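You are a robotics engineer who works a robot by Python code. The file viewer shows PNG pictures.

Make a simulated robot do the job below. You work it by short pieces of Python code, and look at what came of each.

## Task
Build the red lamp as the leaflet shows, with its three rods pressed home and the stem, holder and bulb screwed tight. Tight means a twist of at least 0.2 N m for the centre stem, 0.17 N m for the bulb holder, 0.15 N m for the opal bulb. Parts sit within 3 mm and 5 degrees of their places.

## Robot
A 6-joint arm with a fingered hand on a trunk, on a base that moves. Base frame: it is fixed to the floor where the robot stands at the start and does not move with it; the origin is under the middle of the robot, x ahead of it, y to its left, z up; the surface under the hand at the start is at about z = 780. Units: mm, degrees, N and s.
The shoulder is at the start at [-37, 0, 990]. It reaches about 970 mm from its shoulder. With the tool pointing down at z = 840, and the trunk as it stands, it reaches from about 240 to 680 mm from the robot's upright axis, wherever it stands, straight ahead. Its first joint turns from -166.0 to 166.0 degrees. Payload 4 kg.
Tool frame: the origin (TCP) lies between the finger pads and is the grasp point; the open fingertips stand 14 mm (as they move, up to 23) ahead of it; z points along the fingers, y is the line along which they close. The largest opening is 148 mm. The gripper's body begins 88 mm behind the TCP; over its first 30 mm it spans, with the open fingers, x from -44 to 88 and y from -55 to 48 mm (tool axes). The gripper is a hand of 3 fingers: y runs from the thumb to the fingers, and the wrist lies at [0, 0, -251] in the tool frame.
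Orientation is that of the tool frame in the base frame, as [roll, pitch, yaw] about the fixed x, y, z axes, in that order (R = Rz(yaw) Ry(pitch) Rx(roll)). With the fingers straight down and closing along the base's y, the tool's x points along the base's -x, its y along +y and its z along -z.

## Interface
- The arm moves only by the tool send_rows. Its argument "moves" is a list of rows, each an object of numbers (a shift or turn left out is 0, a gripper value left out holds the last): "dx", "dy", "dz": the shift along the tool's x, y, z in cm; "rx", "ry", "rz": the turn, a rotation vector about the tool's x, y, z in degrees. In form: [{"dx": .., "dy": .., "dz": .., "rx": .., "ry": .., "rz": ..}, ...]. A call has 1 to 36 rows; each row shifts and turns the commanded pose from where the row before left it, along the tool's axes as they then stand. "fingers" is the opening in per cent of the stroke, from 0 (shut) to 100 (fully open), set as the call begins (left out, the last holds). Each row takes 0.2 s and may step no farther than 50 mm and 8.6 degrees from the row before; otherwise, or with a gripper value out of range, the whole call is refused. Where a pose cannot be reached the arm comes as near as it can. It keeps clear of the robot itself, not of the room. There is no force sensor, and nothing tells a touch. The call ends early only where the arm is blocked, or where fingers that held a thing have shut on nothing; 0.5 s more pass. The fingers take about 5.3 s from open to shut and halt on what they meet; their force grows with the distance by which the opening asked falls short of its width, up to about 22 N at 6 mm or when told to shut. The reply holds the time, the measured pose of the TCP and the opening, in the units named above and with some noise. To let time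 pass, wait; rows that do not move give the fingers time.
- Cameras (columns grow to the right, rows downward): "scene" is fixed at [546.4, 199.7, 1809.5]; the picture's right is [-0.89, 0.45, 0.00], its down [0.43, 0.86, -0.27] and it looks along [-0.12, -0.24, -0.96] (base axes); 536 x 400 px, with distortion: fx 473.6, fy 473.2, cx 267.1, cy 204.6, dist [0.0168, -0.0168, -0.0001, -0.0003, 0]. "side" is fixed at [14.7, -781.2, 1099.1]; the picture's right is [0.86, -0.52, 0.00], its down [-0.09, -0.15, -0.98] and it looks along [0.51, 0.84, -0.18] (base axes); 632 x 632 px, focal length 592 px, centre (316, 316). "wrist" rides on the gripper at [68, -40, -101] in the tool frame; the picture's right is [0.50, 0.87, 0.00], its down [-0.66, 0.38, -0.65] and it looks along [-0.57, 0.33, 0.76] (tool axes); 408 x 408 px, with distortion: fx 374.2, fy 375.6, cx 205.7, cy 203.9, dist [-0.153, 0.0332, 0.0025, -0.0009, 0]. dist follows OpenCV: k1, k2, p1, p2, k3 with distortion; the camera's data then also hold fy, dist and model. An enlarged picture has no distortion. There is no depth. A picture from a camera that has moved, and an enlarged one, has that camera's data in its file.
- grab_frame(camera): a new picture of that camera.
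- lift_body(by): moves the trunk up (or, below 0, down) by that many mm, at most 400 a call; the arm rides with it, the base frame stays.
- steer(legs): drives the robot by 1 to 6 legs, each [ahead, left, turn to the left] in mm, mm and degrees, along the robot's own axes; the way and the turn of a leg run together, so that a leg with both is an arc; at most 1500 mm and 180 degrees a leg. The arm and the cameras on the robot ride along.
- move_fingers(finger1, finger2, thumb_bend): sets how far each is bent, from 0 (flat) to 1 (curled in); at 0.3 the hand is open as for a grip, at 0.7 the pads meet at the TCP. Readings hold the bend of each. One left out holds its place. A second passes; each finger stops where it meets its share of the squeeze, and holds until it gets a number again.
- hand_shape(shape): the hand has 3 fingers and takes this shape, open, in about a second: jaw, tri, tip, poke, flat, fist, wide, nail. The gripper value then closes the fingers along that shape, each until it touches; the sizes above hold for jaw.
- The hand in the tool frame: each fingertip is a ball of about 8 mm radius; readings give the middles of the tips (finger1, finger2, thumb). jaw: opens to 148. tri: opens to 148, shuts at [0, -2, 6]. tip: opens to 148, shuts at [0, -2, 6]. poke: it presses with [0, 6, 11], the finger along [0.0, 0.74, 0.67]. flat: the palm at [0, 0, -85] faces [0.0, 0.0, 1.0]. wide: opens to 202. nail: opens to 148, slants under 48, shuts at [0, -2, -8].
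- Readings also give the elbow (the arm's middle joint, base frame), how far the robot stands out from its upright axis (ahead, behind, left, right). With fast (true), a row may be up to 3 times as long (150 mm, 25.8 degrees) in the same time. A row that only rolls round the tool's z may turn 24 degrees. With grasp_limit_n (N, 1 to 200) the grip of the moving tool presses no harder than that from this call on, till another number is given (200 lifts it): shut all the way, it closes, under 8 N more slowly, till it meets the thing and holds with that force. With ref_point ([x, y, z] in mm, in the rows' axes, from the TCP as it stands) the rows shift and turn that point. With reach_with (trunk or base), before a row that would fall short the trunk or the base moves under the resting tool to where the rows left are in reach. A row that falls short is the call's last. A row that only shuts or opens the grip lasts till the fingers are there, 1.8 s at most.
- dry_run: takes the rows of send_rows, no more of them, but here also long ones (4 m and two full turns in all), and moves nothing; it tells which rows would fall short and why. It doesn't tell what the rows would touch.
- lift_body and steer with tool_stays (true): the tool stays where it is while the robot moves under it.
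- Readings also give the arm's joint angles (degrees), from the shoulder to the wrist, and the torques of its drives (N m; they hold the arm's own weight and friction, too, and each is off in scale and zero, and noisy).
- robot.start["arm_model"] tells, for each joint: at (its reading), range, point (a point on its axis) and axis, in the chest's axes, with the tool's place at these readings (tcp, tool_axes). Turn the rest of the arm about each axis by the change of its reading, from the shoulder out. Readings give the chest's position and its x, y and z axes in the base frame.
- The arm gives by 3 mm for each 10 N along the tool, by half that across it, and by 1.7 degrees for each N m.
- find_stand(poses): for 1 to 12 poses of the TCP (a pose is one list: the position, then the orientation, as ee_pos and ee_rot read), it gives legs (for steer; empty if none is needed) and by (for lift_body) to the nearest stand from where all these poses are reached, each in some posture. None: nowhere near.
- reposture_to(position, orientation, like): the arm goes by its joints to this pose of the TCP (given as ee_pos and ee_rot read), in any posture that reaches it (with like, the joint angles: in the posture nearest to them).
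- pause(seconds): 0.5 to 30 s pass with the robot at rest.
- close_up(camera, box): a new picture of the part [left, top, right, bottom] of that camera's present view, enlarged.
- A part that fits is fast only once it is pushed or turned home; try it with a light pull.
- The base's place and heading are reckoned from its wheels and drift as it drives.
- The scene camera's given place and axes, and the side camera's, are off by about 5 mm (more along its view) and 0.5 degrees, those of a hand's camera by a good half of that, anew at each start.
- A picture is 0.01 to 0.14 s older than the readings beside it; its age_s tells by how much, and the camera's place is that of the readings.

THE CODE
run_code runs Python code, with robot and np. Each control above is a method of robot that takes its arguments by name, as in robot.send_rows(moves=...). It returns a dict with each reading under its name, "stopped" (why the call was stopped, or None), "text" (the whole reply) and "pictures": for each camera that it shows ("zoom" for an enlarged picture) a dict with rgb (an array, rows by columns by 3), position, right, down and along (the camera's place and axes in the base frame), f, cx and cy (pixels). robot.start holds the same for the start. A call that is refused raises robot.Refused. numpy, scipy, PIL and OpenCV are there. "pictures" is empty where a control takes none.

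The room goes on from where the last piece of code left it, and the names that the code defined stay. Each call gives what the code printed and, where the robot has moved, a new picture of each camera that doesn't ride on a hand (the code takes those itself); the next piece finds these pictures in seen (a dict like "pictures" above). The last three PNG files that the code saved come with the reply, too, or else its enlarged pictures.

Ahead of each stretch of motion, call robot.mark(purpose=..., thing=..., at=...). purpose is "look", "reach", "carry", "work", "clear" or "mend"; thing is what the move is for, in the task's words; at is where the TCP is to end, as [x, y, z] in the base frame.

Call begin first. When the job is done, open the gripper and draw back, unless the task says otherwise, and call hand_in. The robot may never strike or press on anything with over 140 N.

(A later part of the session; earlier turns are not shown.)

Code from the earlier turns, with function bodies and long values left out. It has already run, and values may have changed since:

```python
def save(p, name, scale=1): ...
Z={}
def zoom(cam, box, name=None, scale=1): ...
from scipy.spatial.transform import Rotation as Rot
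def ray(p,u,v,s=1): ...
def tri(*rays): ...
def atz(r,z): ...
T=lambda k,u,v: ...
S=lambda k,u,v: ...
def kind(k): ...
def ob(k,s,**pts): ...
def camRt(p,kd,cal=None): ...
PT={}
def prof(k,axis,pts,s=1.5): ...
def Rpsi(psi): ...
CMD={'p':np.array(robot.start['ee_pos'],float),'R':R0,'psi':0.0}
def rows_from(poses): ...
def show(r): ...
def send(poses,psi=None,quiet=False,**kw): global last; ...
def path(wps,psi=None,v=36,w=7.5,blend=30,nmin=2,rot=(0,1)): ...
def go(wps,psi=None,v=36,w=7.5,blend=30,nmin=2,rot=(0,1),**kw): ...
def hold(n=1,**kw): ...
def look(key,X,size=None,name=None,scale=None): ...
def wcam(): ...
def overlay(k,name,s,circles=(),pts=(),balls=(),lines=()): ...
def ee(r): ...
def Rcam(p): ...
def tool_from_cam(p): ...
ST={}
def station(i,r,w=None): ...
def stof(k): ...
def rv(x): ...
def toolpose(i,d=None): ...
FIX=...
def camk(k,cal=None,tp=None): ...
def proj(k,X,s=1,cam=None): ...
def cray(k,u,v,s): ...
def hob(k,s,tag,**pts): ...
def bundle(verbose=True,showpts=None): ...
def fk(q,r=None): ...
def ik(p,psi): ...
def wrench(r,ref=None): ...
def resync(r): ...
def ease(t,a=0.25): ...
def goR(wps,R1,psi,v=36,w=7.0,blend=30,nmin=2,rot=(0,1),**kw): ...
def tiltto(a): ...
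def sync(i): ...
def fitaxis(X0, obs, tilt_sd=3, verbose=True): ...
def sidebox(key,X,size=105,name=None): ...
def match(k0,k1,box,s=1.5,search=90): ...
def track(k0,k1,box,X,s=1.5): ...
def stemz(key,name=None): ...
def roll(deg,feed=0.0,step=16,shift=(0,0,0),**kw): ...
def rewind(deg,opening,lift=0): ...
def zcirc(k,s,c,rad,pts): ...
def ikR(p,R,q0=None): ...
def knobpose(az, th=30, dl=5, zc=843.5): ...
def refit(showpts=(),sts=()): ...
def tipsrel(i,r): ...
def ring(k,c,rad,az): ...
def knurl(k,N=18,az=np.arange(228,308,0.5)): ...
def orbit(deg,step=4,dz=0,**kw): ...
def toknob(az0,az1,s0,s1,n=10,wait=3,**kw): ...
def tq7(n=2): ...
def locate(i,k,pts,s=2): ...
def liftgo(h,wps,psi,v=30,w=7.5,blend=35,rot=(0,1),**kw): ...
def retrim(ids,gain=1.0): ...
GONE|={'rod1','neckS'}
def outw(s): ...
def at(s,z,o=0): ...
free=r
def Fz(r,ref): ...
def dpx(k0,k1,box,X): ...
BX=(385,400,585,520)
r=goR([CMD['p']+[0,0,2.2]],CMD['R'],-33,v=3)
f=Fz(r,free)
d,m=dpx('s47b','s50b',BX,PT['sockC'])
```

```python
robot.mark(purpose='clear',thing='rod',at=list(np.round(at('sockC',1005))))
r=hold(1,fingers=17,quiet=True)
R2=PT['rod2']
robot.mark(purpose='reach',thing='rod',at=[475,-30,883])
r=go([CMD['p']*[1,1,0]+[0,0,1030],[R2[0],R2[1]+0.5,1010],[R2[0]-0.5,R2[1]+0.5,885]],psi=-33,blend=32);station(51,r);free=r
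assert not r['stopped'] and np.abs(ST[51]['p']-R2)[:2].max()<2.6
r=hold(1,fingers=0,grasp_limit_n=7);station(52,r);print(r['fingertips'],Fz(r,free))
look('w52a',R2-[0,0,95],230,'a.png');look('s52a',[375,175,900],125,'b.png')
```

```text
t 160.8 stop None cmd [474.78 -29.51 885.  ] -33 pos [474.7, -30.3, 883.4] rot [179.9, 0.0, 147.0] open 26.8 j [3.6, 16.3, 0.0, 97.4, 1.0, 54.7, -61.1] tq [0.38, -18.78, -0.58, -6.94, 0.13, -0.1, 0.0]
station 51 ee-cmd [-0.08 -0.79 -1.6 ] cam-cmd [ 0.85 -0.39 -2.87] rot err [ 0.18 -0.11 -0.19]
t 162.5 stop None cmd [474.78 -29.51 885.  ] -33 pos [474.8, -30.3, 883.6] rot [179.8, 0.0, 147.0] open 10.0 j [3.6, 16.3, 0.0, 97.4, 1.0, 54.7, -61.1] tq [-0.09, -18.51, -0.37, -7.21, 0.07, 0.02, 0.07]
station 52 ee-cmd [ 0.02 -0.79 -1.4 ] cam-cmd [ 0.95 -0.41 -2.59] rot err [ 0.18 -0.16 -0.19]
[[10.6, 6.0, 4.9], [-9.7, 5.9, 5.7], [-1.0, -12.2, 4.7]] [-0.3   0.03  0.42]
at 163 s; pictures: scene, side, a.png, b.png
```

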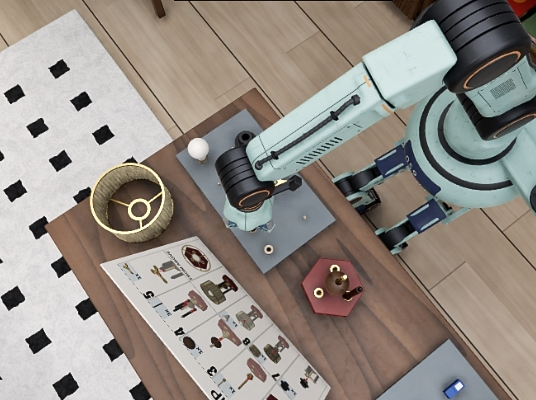

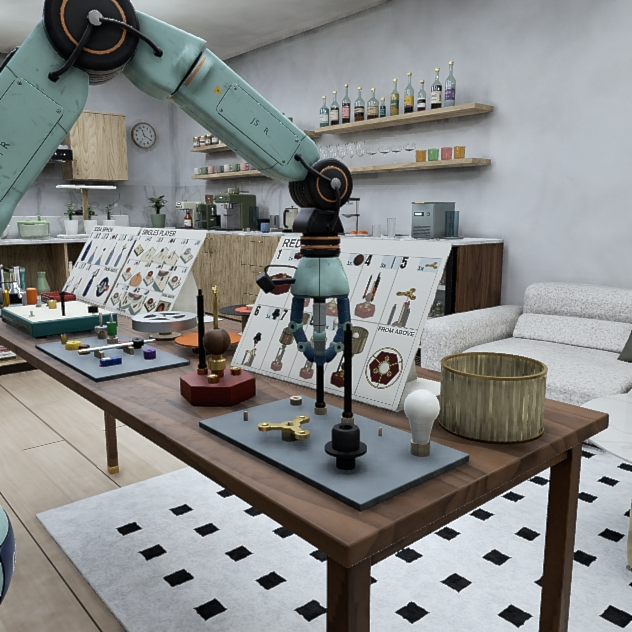

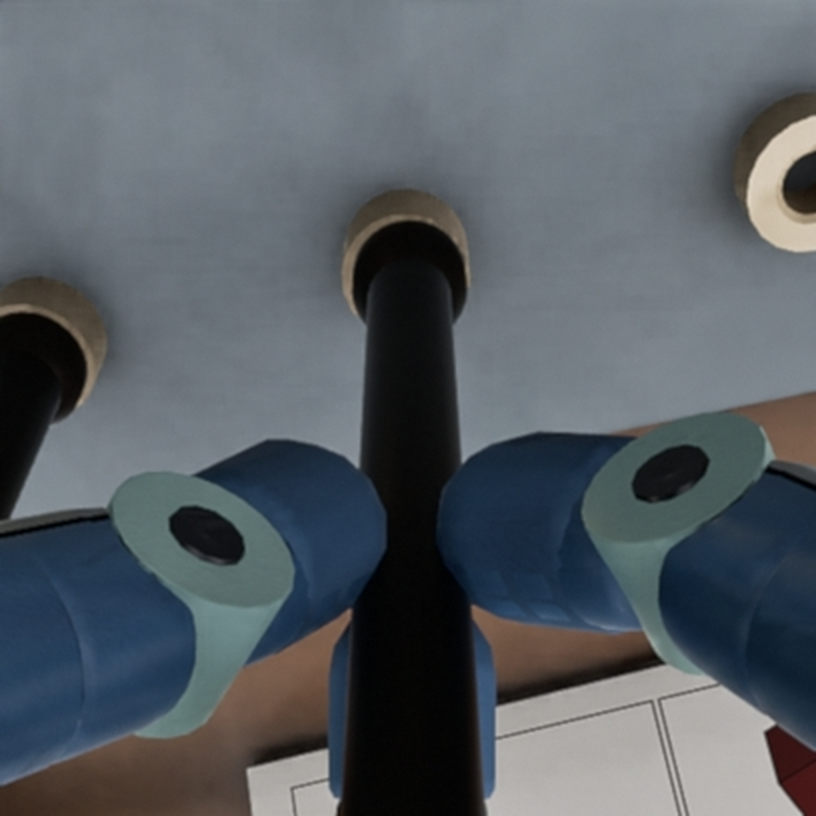

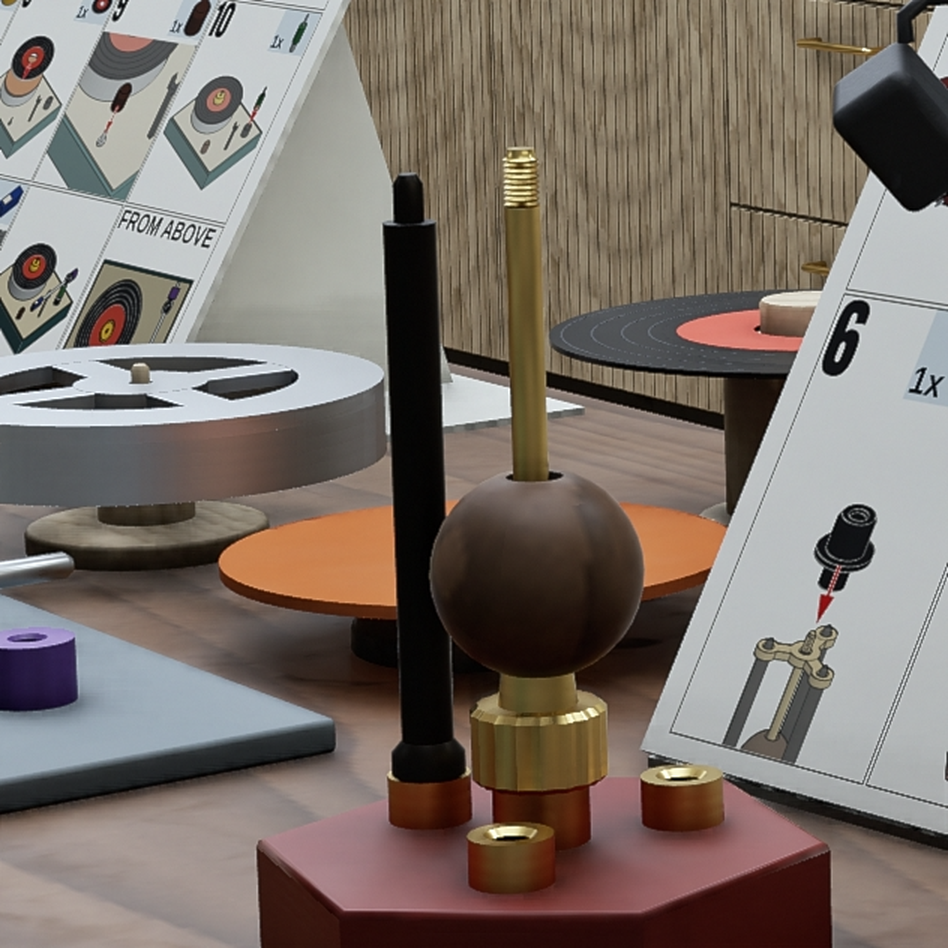

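```python
GONE|={'rod2'};CMD['p']=CMD['p']+[0.2,-0.3,-2.0]
robot.mark(purpose='carry',thing='rod',at=list(np.round(at('sockA',908))))
r=liftgo([2,6,12,20],[CMD['p']*[1,1,0]+[0,0,955],at('sockA',950,60),at('sockA',940,4),at('sockA',925)],-33,blend=25,v=28)
assert not r['stopped']
station(53,r);free=r
look('w53a',PT['sockA']+[0,0,20],260,'a.png');look('s53a',PT['sockA']+[0,0,35],80,'b.png')
```

```text
t 166.3 stop None cmd [364.08 131.89 925.  ] -33 pos [365.6, 131.3, 925.3] rot [179.9, 0.0, 147.0] open 8.9 j [-20.2, 1.8, 0.0, 112.9, -4.8, 54.5, -34.3] tq [-0.27, -14.16, -0.21, -7.04, 0.1, -0.08, -0.01]
station 53 ee-cmd [ 1.52 -0.59  0.3 ] cam-cmd [ 1.93 -0.91 -0.75] rot err [ 0.09 -0.04 -0.15]
at 166 s; pictures: scene, side, a.png, b.png
```

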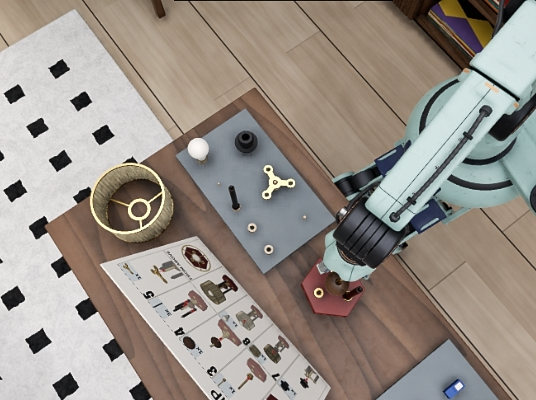

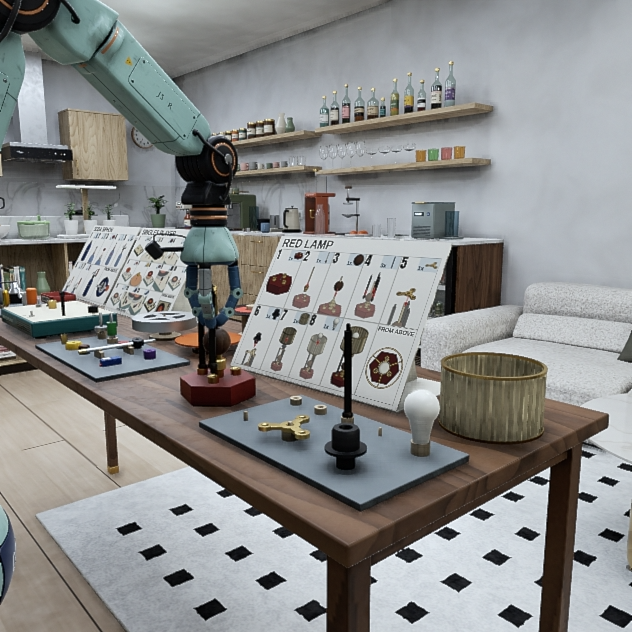

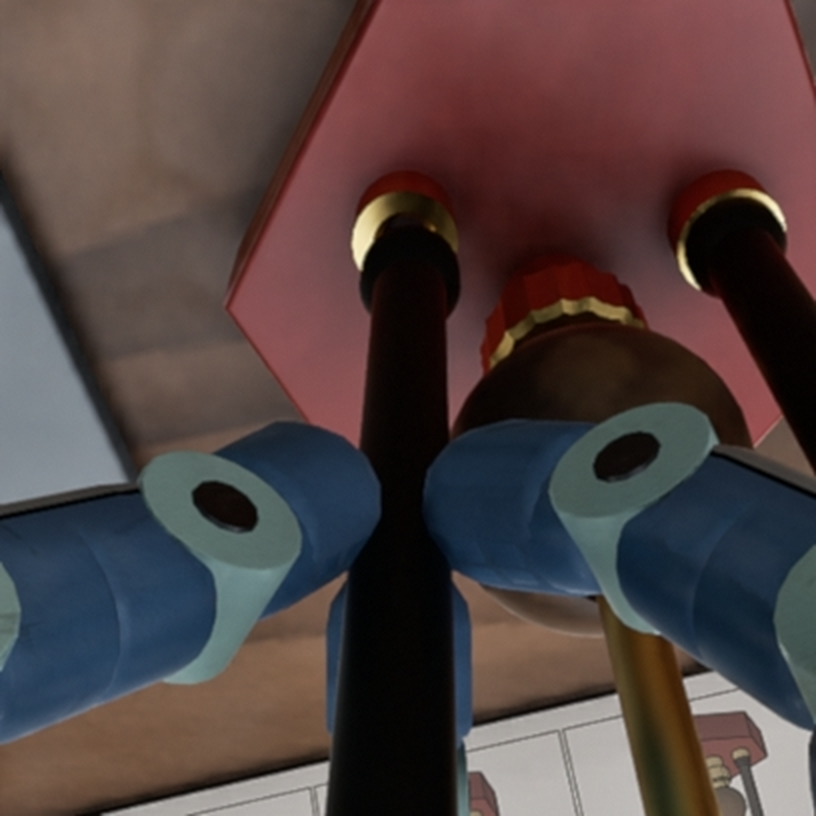

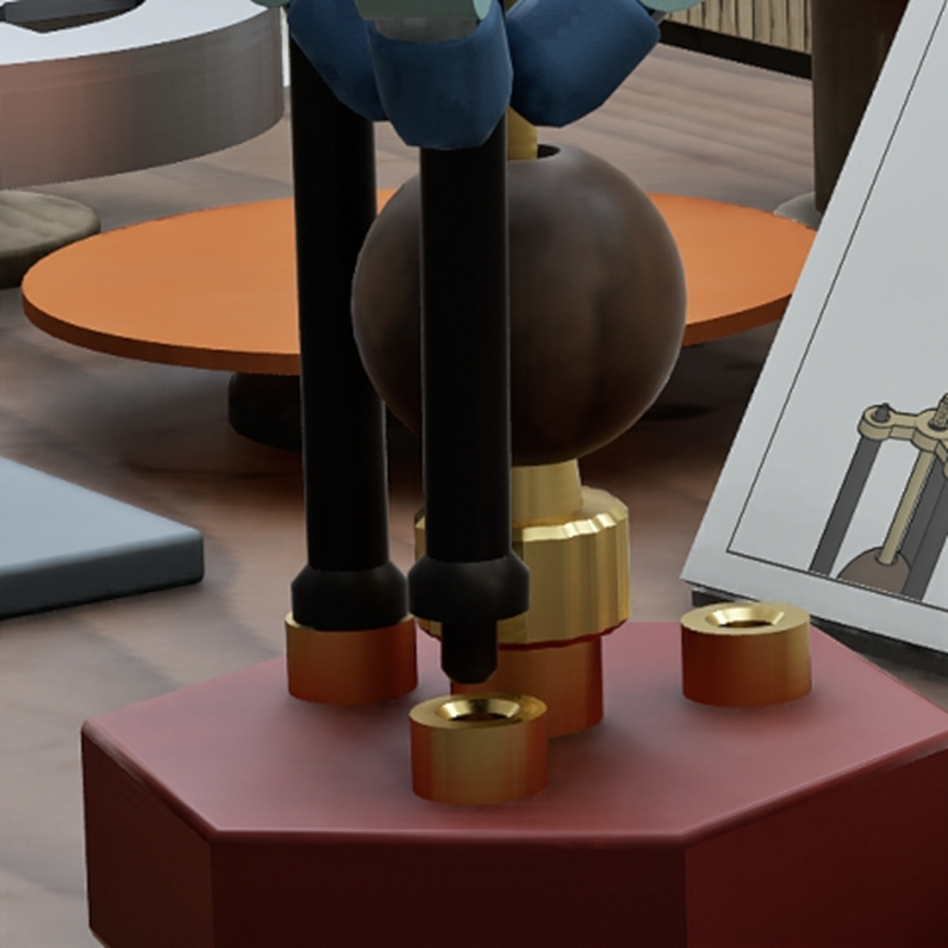

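```python
locate(53,'w53a',[(405,244),(732,241)])
b,a=fitaxis(PT['sockA']+[0,0,16],[('w53a',2,'s',5.9,[(365,380),(448,380),(329,780),(457,780)]),('w53a',2,'s',8.4,[(360,282),(460,282)]),
 ('s53a',1.5,'s',5.9,[(420,170),(507,170),(425,540),(511,540)]),('s53a',1.5,'s',8.4,[(408,590),(529,590)]),('s53a',1.5,'c',0,8.4,[(438,621),(500,620)])])
def align(i,b,a,target,hs,v=3,lim=3.0,h=0):
    # turn the hand so the part's axis a is upright and bring its point b over target; hs = heights of b over target
    p,R=toolpose(i);Q=tiltto(a).inv();err=(b-target)[:2];print('err',b-target,'tilt',np.degrees(Q.magnitude()).round(2));assert np.linalg.norm(err)<lim and Q.magnitude()<0.07
    off=Q.apply(p-b)+CMD['p']-p
    return goR([target+off+[0,0,z] for z in hs],Q*CMD['R'],CMD['psi'],v=v,blend=2,rot=(0,0.4))
r=align(53,b,a,PT['sockA'],[12.5,1.5]);station(54,r);print(Fz(r,free),r['fingertips'])
look('w54a',PT['sockA']+[0,0,20],260,'a.png');look('s54a',PT['sockA']+[0,0,35],80,'b.png')
```

```text
locate ['sockA', 'sockC'] d [-0.67  0.18 -0.18  0.03  0.03 -0.05] res [-0.01 -0.15  0.02  0.11] true-cmd [ 1.11 -0.62 -0.57]
fit [363.57 132.77 842.46   0.67  -1.31] sd [0.09 0.09 0.11 0.14 0.08] res [ 0.07  0.03 -0.04 -0.03 -0.12 -0.09  0.07  0.06  0.06  0.06  0.01 -0.02 -0.05  0.05]
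err [-0.52  0.88 14.94] tilt 1.47
t 167.9 stop None cmd [363.64 132.89 911.58] -33 pos [364.2, 131.9, 914.3] rot [-179.5, 1.3, 147.0] open 9.0 j [-21.2, 2.5, 0.0, 114.4, -6.9, 52.1, -31.8] tq [-0.22, -13.71, -0.39, -7.04, 0.09, -0.03, 0.04]
station 54 ee-cmd [ 0.56 -0.99  2.72] cam-cmd [ 1.85 -0.1   0.81] rot err [ 0.22 -0.26 -0.13]
[-0.06 -0.1  -0.36] [[11.0, 6.5, 5.2], [-10.1, 5.0, 5.1], [0.1, -11.3, 6.4]]
at 168 s; pictures: scene, side, a.png, b.png
```

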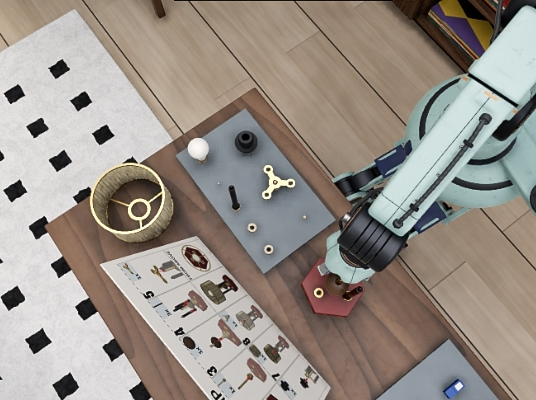

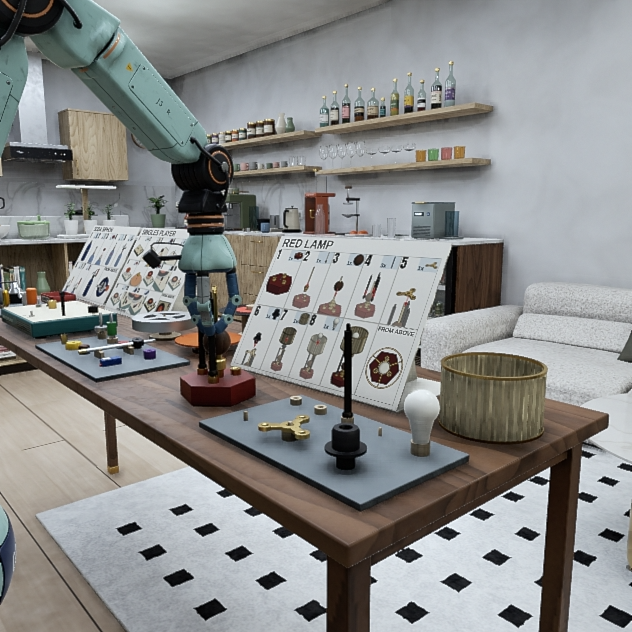

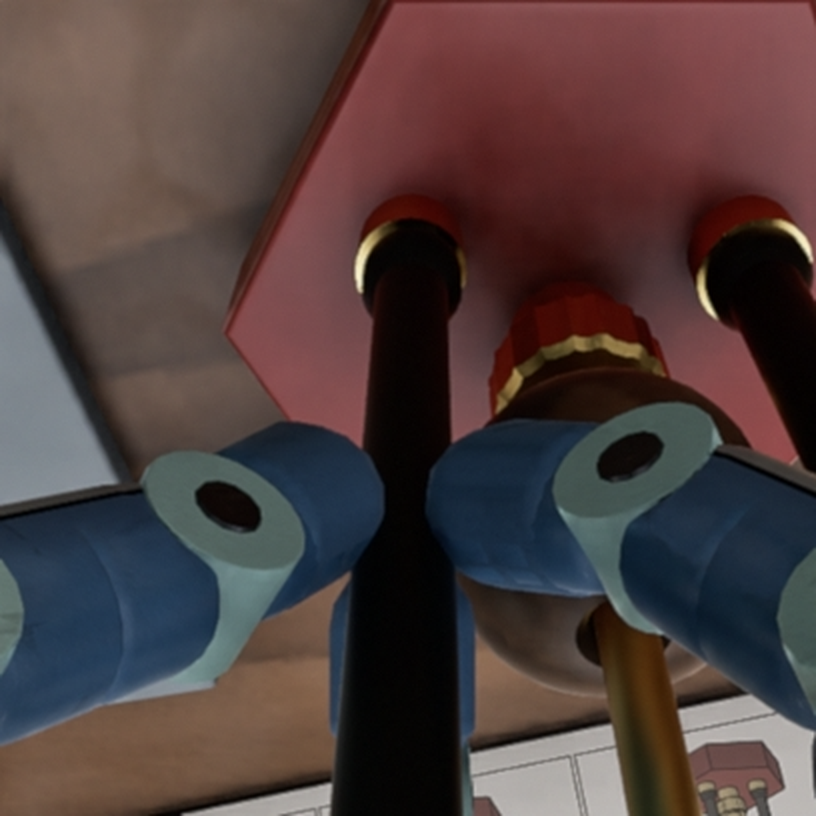

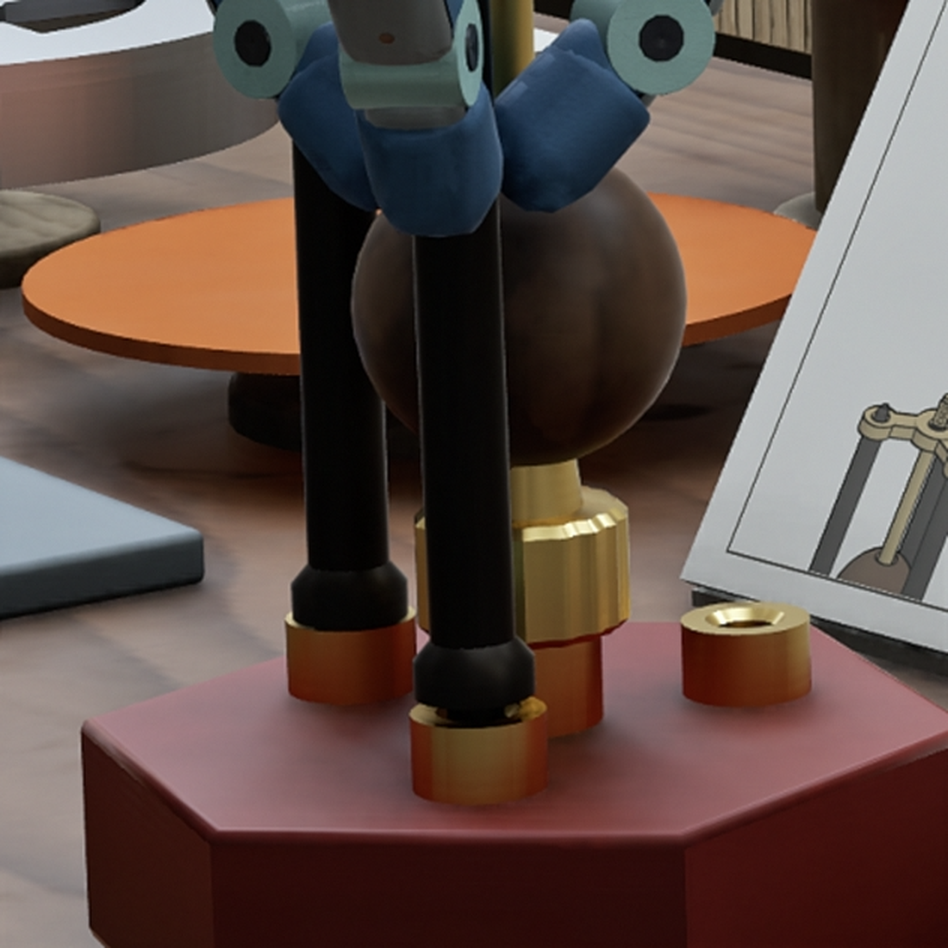

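```python
def presspull(s,i,depth):
    robot.mark(purpose='work',thing='rod',at=list(np.round(CMD['p']-[0,0,depth-5])))
    r=goR([CMD['p']+[0,0,-depth]],CMD['R'],CMD['psi'],v=2.2);f=Fz(r,free);print('press',f,r['fingertips'])
    look(f's{i}b',PT[s]+[0,0,5],40,'a.png')
    r=goR([CMD['p']+[0,0,-f[2]*0.42+2.3]],CMD['R'],CMD['psi'],v=3);print('pull',Fz(r,free),r['fingertips'])
    look(f's{i}c',PT[s]+[0,0,5],40,'b.png');u,v=proj(f's{i}b',PT[s],1.5);print(dpx(f's{i}b',f's{i}c',(u-100,v-145,u+100,v-25),PT[s]))
    return r
r=presspull('sockA',55,10.5)
```

```text
t 169.6 stop None cmd [363.64 132.89 901.08] -33 pos [363.4, 132.0, 907.5] rot [-179.8, 1.5, 146.9] open 10.5 j [-21.2, 3.0, 0.0, 114.9, -7.1, 51.0, -31.7] tq [-1.17, -8.56, -0.64, -2.15, 0.38, 0.2, 0.06]
press [ -1.66   0.89 -13.77] [[9.7, 4.8, 4.9], [-10.1, 5.4, 5.0], [0.2, -11.1, 5.3]]
t 170.8 stop None cmd [363.64 132.89 909.17] -33 pos [363.2, 132.8, 909.0] rot [-179.6, 1.3, 146.9] open 9.4 j [-21.2, 2.7, 0.0, 114.7, -7.0, 51.5, -31.7] tq [-1.41, -15.44, -0.16, -7.57, 0.43, 0.34, -0.02]
pull [-2.28  1.08  4.15] [[10.7, 6.3, 4.8], [-9.8, 5.3, 6.0], [0.0, -12.1, 5.3]]
(array([-0.,  0.]), 1.0)
at 171 s; pictures: scene, side, a.png, b.png
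```

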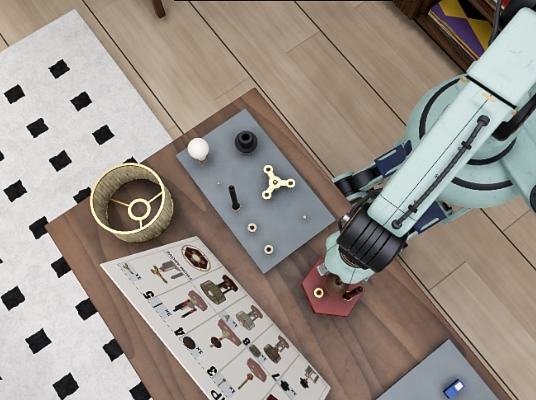

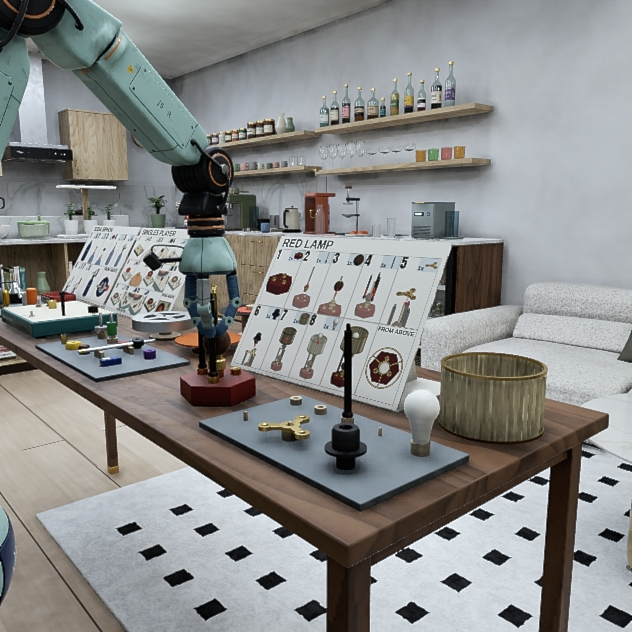

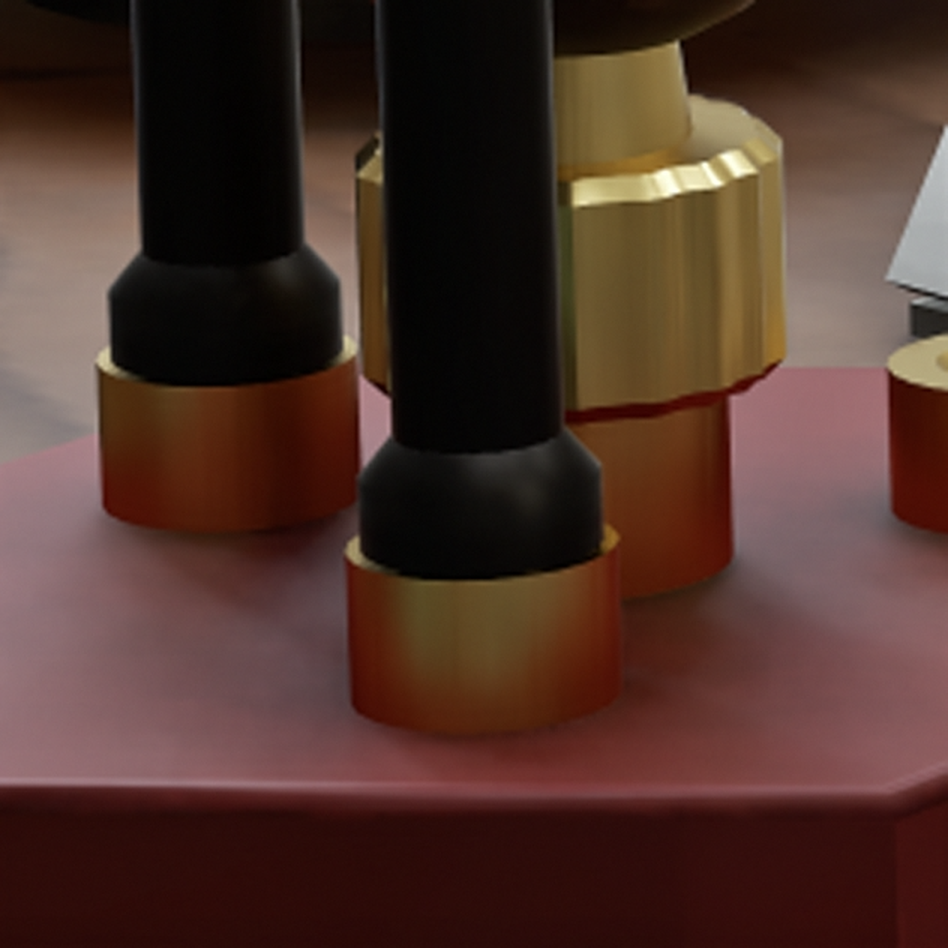

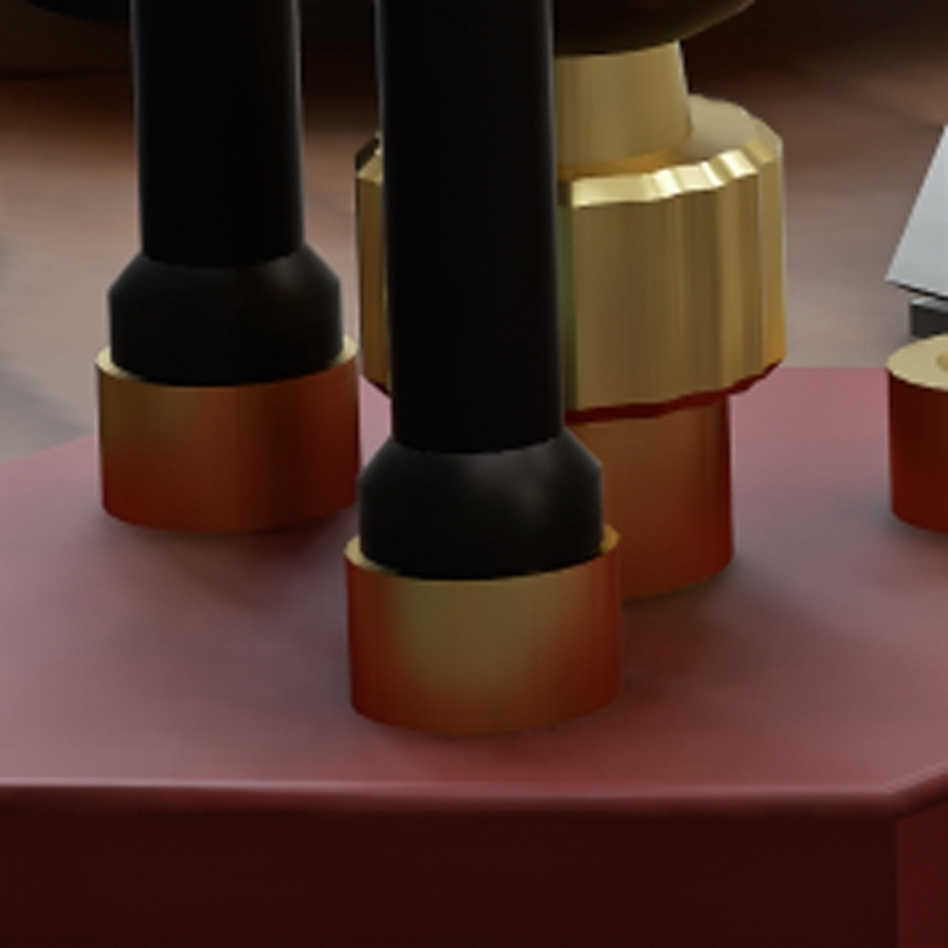

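```python
robot.mark(purpose='clear',thing='rod',at=list(np.round(at('sockA',1005))))
r=hold(1,fingers=17,quiet=True)
R3=PT['rod3'];CMD['p']=CMD['p']+[0.9,-0.5,0.3];CMD['R']=Rot.from_rotvec([0.13,-0.12,-0.15],degrees=True)*CMD['R']
robot.mark(purpose='reach',thing='rod',at=[486,-89,883])
r=goR([CMD['p']*[1,1,0]+[0,0,1025],[R3[0],R3[1],1005],[R3[0],R3[1],883]],Rpsi(20),20,blend=32,rot=(0.28,0.95));station(56,r);free=r
assert not r['stopped'] and np.abs(ST[56]['p']-R3)[:2].max()<2.6
r=hold(1,fingers=0,grasp_limit_n=7);station(57,r);print(r['fingertips'],Fz(r,free))
look('w57a',R3-[0,0,95],230,'a.png')
```

```text
t 175.8 stop None cmd [485.73 -89.1  883.  ] 20 pos [485.2, -87.0, 884.3] rot [180.0, -0.2, -159.8] open 25.4 j [10.2, 18.7, 0.0, 93.5, 2.3, 56.6, -121.4] tq [0.35, -19.38, -0.32, -6.98, -0.01, -0.13, 0.08]
station 56 ee-cmd [-0.53  2.1   1.3 ] cam-cmd [-0.99  1.81  0.46] rot err [-0.02  0.24  0.2 ]
t 177.2 stop None cmd [485.73 -89.1  883.  ] 20 pos [485.2, -86.9, 884.1] rot [-179.9, -0.2, -159.9] open 9.4 j [10.2, 18.7, 0.0, 93.6, 2.2, 56.5, -121.3] tq [0.62, -19.18, -0.59, -7.12, 0.01, -0.04, 0.02]
station 57 ee-cmd [-0.53  2.2   1.1 ] cam-cmd [-1.03  1.85  0.15] rot err [-0.04  0.23  0.16]
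[[11.4, 5.8, 4.8], [-10.0, 4.6, 4.9], [0.3, -11.7, 4.6]] [-0.25 -0.01  0.25]
at 177 s; pictures: scene, side, a.png
```

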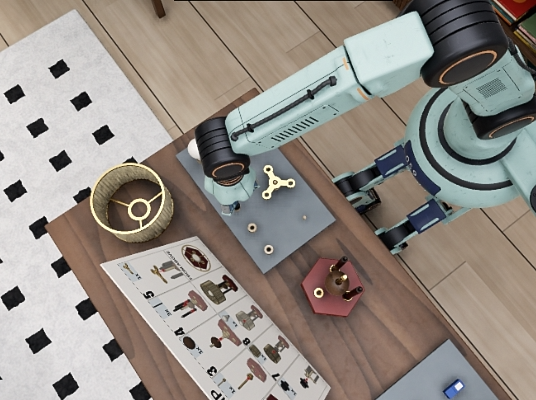

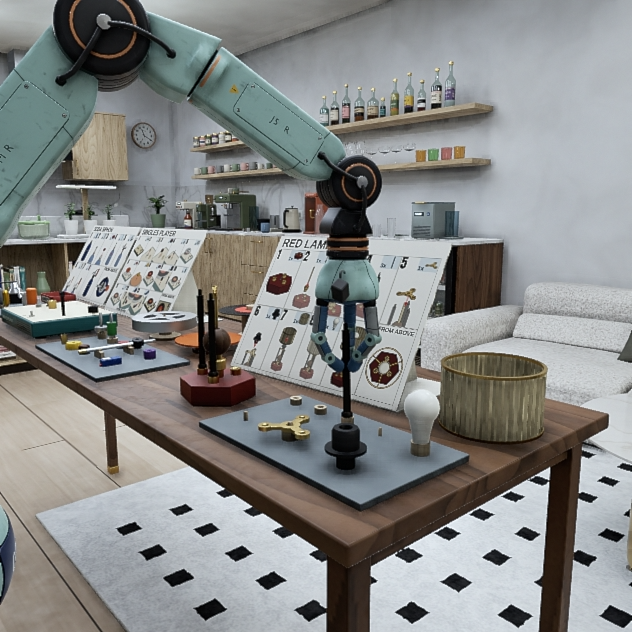

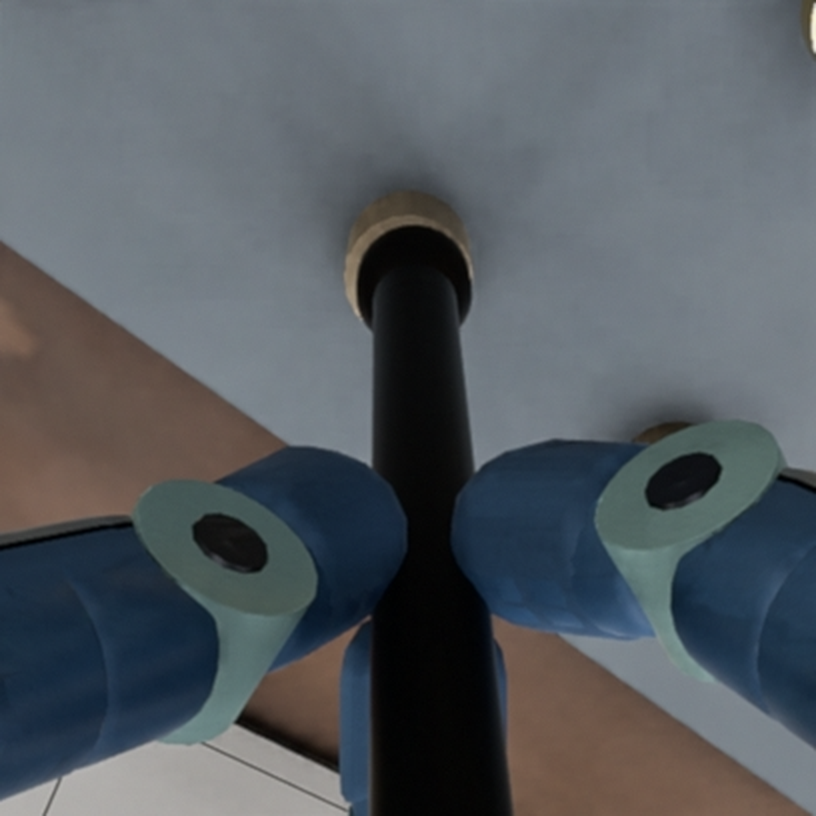

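```python
GONE|={'rod3'};CMD['p']=CMD['p']+[-0.4,1.0,0.3]
robot.mark(purpose='carry',thing='rod',at=list(np.round(at('sockB',908))))
r=liftgo([2,6,12,20],[CMD['p']*[1,1,0]+[0,0,950],at('sockB',950,55),at('sockB',942,6),at('sockB',927)],87,blend=22,v=28,rot=(0,0.7))
assert not r['stopped']
station(58,r);free=r
look('w58a',PT['sockB']+[0,0,20],260,'a.png');look('s58a',PT['sockB']+[0,0,35],80,'b.png')
```

```text
t 181.6 stop None cmd [416.49 158.82 927.  ] 87 pos [415.5, 158.4, 927.9] rot [180.0, 0.1, -92.9] open 10.1 j [-21.4, 9.5, 0.0, 101.5, -4.9, 58.4, -153.6] tq [-0.69, -15.98, -0.05, -7.76, 0.07, 0.0, 0.08]
station 58 ee-cmd [-0.99 -0.42  0.9 ] cam-cmd [-1.8  -1.07 -0.43] rot err [-0.01  0.13  0.02]
at 182 s; pictures: scene, side, a.png, b.png
```

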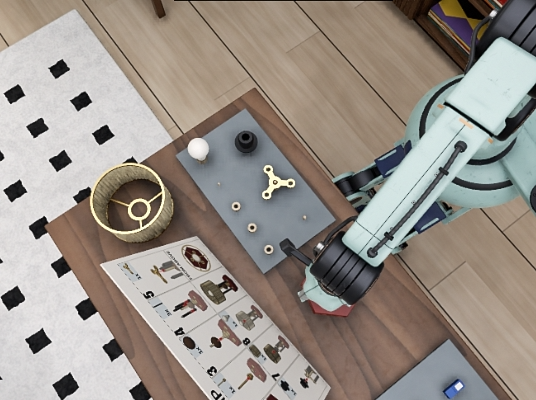

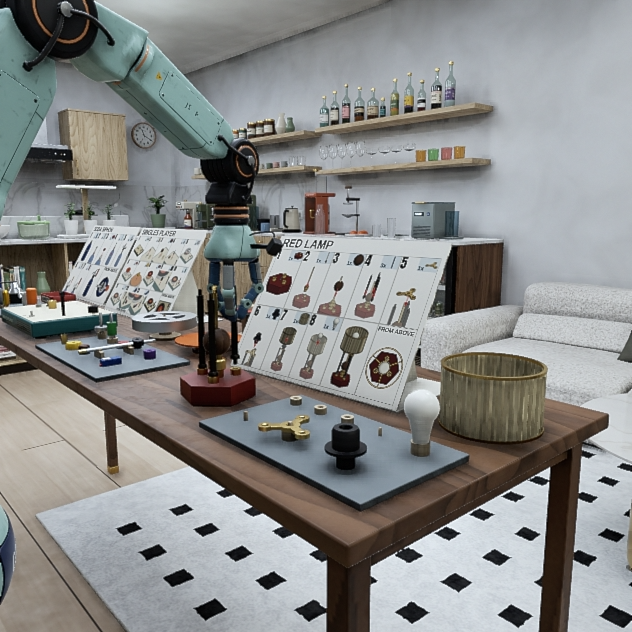

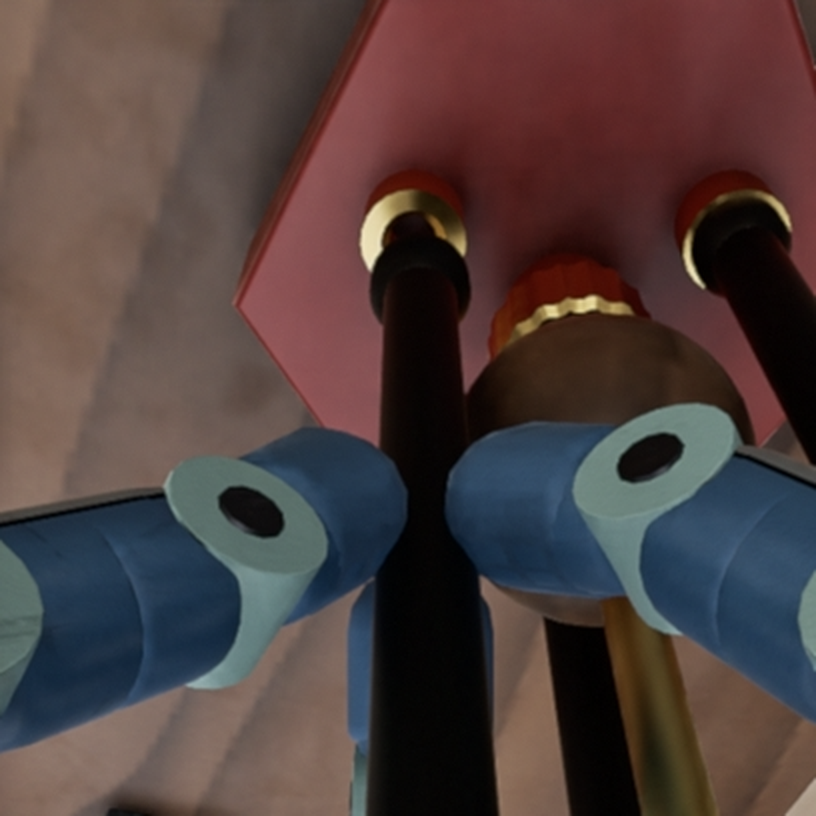

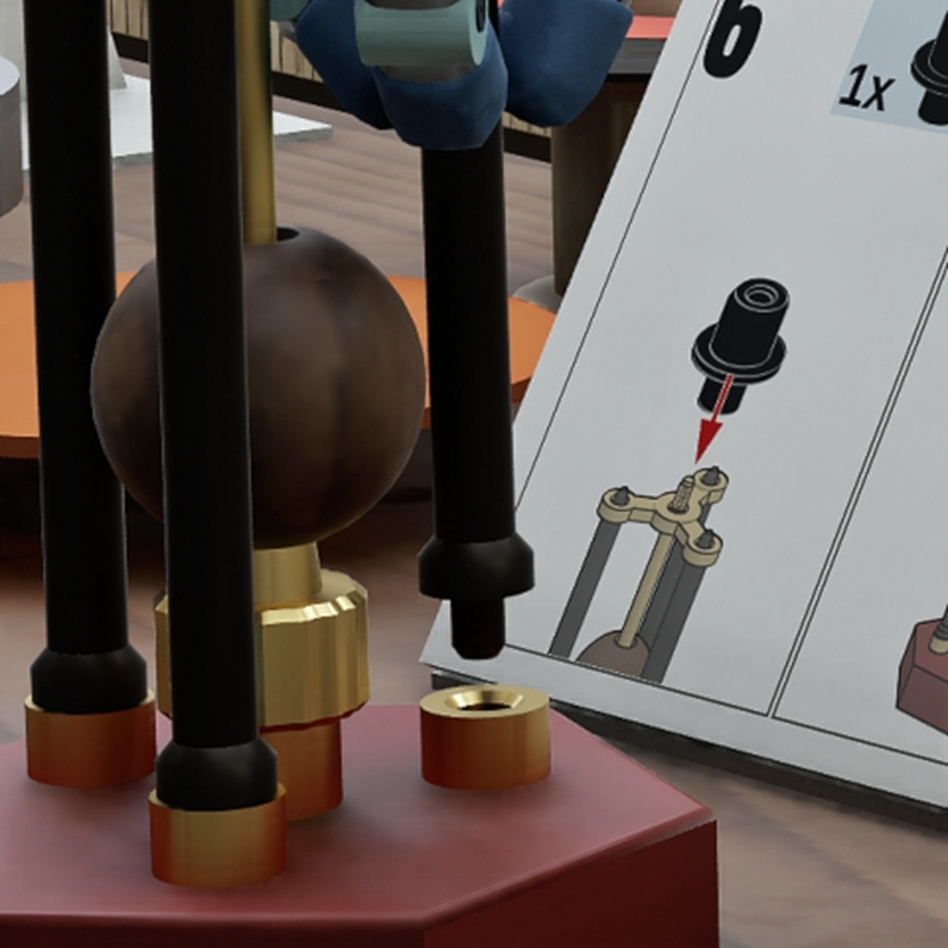

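```python
locate(58,'w58a',[(413,241),(737,242)])
b,a=fitaxis(PT['sockB']+[0,0,16],[('w58a',2,'s',5.9,[(381,380),(463,380),(367,780),(496,780)]),('w58a',2,'s',8.4,[(370,290),(470,290)]),
 ('s58a',1.5,'s',5.9,[(422,170),(504,170),(433,500),(515,500)]),('s58a',1.5,'s',8.4,[(418,575),(535,575)]),('s58a',1.5,'c',0,8.4,[(449,600),(507,599)])])
r=align(58,b,a,PT['sockB'],[13,1.5]);station(59,r);print(Fz(r,free),r['fingertips'])
look('w59a',PT['sockB']+[0,0,20],260,'a.png');look('s59a',PT['sockB']+[0,0,35],80,'b.png')
```

```text
locate ['sockB', 'sockA'] d [-0.02  0.41 -0.14  0.03 -0.02  0.06] res [ 0.04  0.13 -0.05 -0.12] true-cmd [-1.54 -0.43 -0.1 ]
fit [415.53 158.18 845.02  -0.53  -0.13] sd [0.07 0.15 0.11 0.09 0.17] res [ 0.04  0.03  0.01  0.01 -0.11 -0.09  0.04  0.02  0.09  0.08  0.15  0.15 -0.12  0.12]
err [-0.96 -0.64 17.45] tilt 0.54
t 183.4 stop None cmd [418.21 159.65 911.05] 87 pos [417.6, 160.5, 911.0] rot [179.6, -0.5, -92.9] open 10.1 j [-21.5, 11.2, 0.0, 101.8, -5.4, 56.9, -153.0] tq [-1.0, -16.94, -0.47, -7.11, 0.06, -0.19, 0.01]
station 59 ee-cmd [-0.61  0.85 -0.05] cam-cmd [-0.31  0.26 -0.69] rot err [-0.34 -0.15  0.06]
[ 0.26  0.24 -0.46] [[10.9, 5.8, 4.7], [-10.0, 4.6, 4.9], [0.3, -11.7, 4.6]]
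at 183 s; pictures: scene, side, a.png, b.png
```

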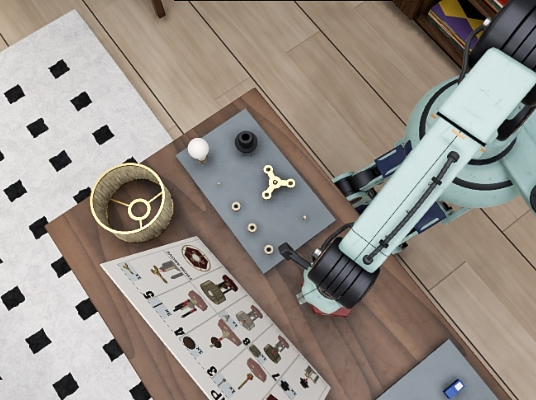

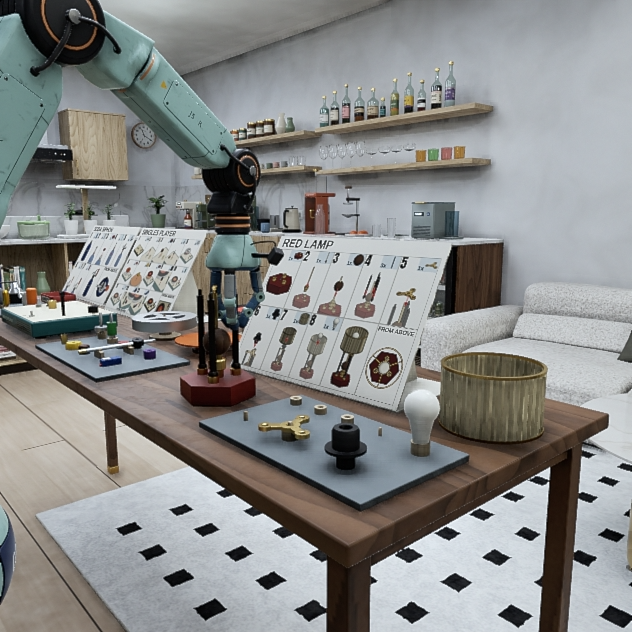

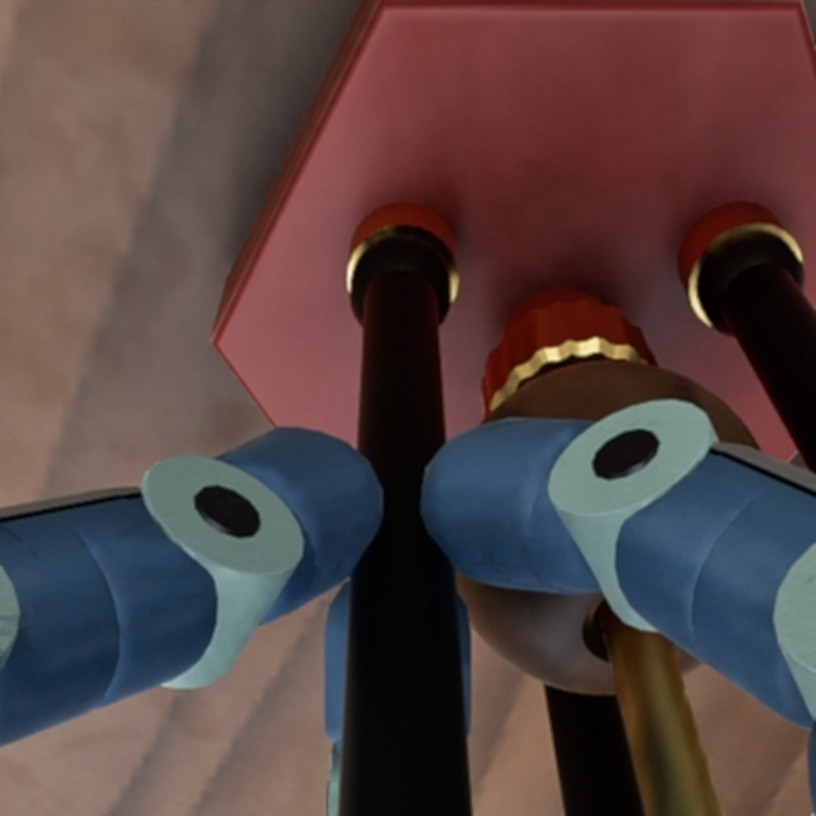

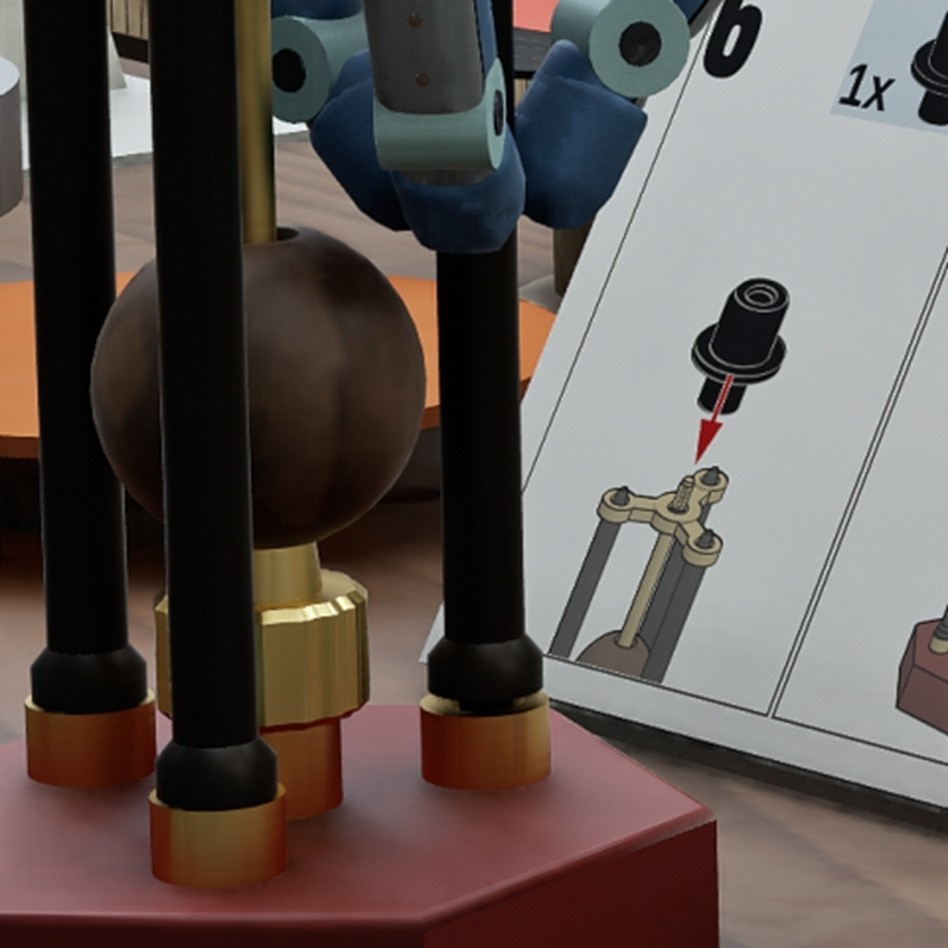

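```python
def presspull(s,i,depth,side=(0,0)):
    robot.mark(purpose='work',thing='rod',at=list(np.round(CMD['p']-[0,0,depth-5])))
    r=goR([CMD['p']+[side[0],side[1],-1.5],CMD['p']+[side[0],side[1],-depth]],CMD['R'],CMD['psi'],v=2.2,blend=1);f=Fz(r,free);print('press',f,r['fingertips'])
    look(f's{i}b',PT[s]+[0,0,5],40,'a.png')
    r=goR([CMD['p']+[0,0,-f[2]*0.42+2.3]],CMD['R'],CMD['psi'],v=3);print('pull',Fz(r,free),r['fingertips'])
    look(f's{i}c',PT[s]+[0,0,5],40,'b.png');u,v=proj(f's{i}b',PT[s],1.5);print(dpx(f's{i}b',f's{i}c',(u-100,v-145,u+100,v-25),PT[s]))
    return r
r=presspull('sockB',60,10,(-1,-0.6))
```

```text
t 185.0 stop None cmd [417.21 159.05 901.05] 87 pos [416.9, 159.4, 907.2] rot [179.7, 0.0, -92.9] open 10.7 j [-21.1, 11.4, 0.0, 102.1, -4.8, 56.2, -153.7] tq [-0.53, -10.1, -0.15, -3.4, -0.01, -0.1, 0.03]
press [  0.17  -0.09 -13.41] [[10.9, 5.8, 4.7], [-10.2, 5.8, 4.6], [0.3, -11.7, 4.6]]
t 186.0 stop None cmd [417.21 159.05 908.99] 87 pos [417.0, 159.6, 909.1] rot [179.3, -0.2, -92.9] open 9.7 j [-21.1, 11.4, 0.0, 101.8, -4.8, 56.8, -153.8] tq [0.07, -17.62, 0.08, -8.23, -0.29, -0.35, 0.0]
pull [ 1.7  -1.14  1.31] [[10.9, 5.8, 4.7], [-9.7, 5.6, 5.3], [0.3, -11.7, 4.6]]
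(array([ 0.01, -0.01]), 1.0)
at 186 s; pictures: scene, side, a.png, b.png
```

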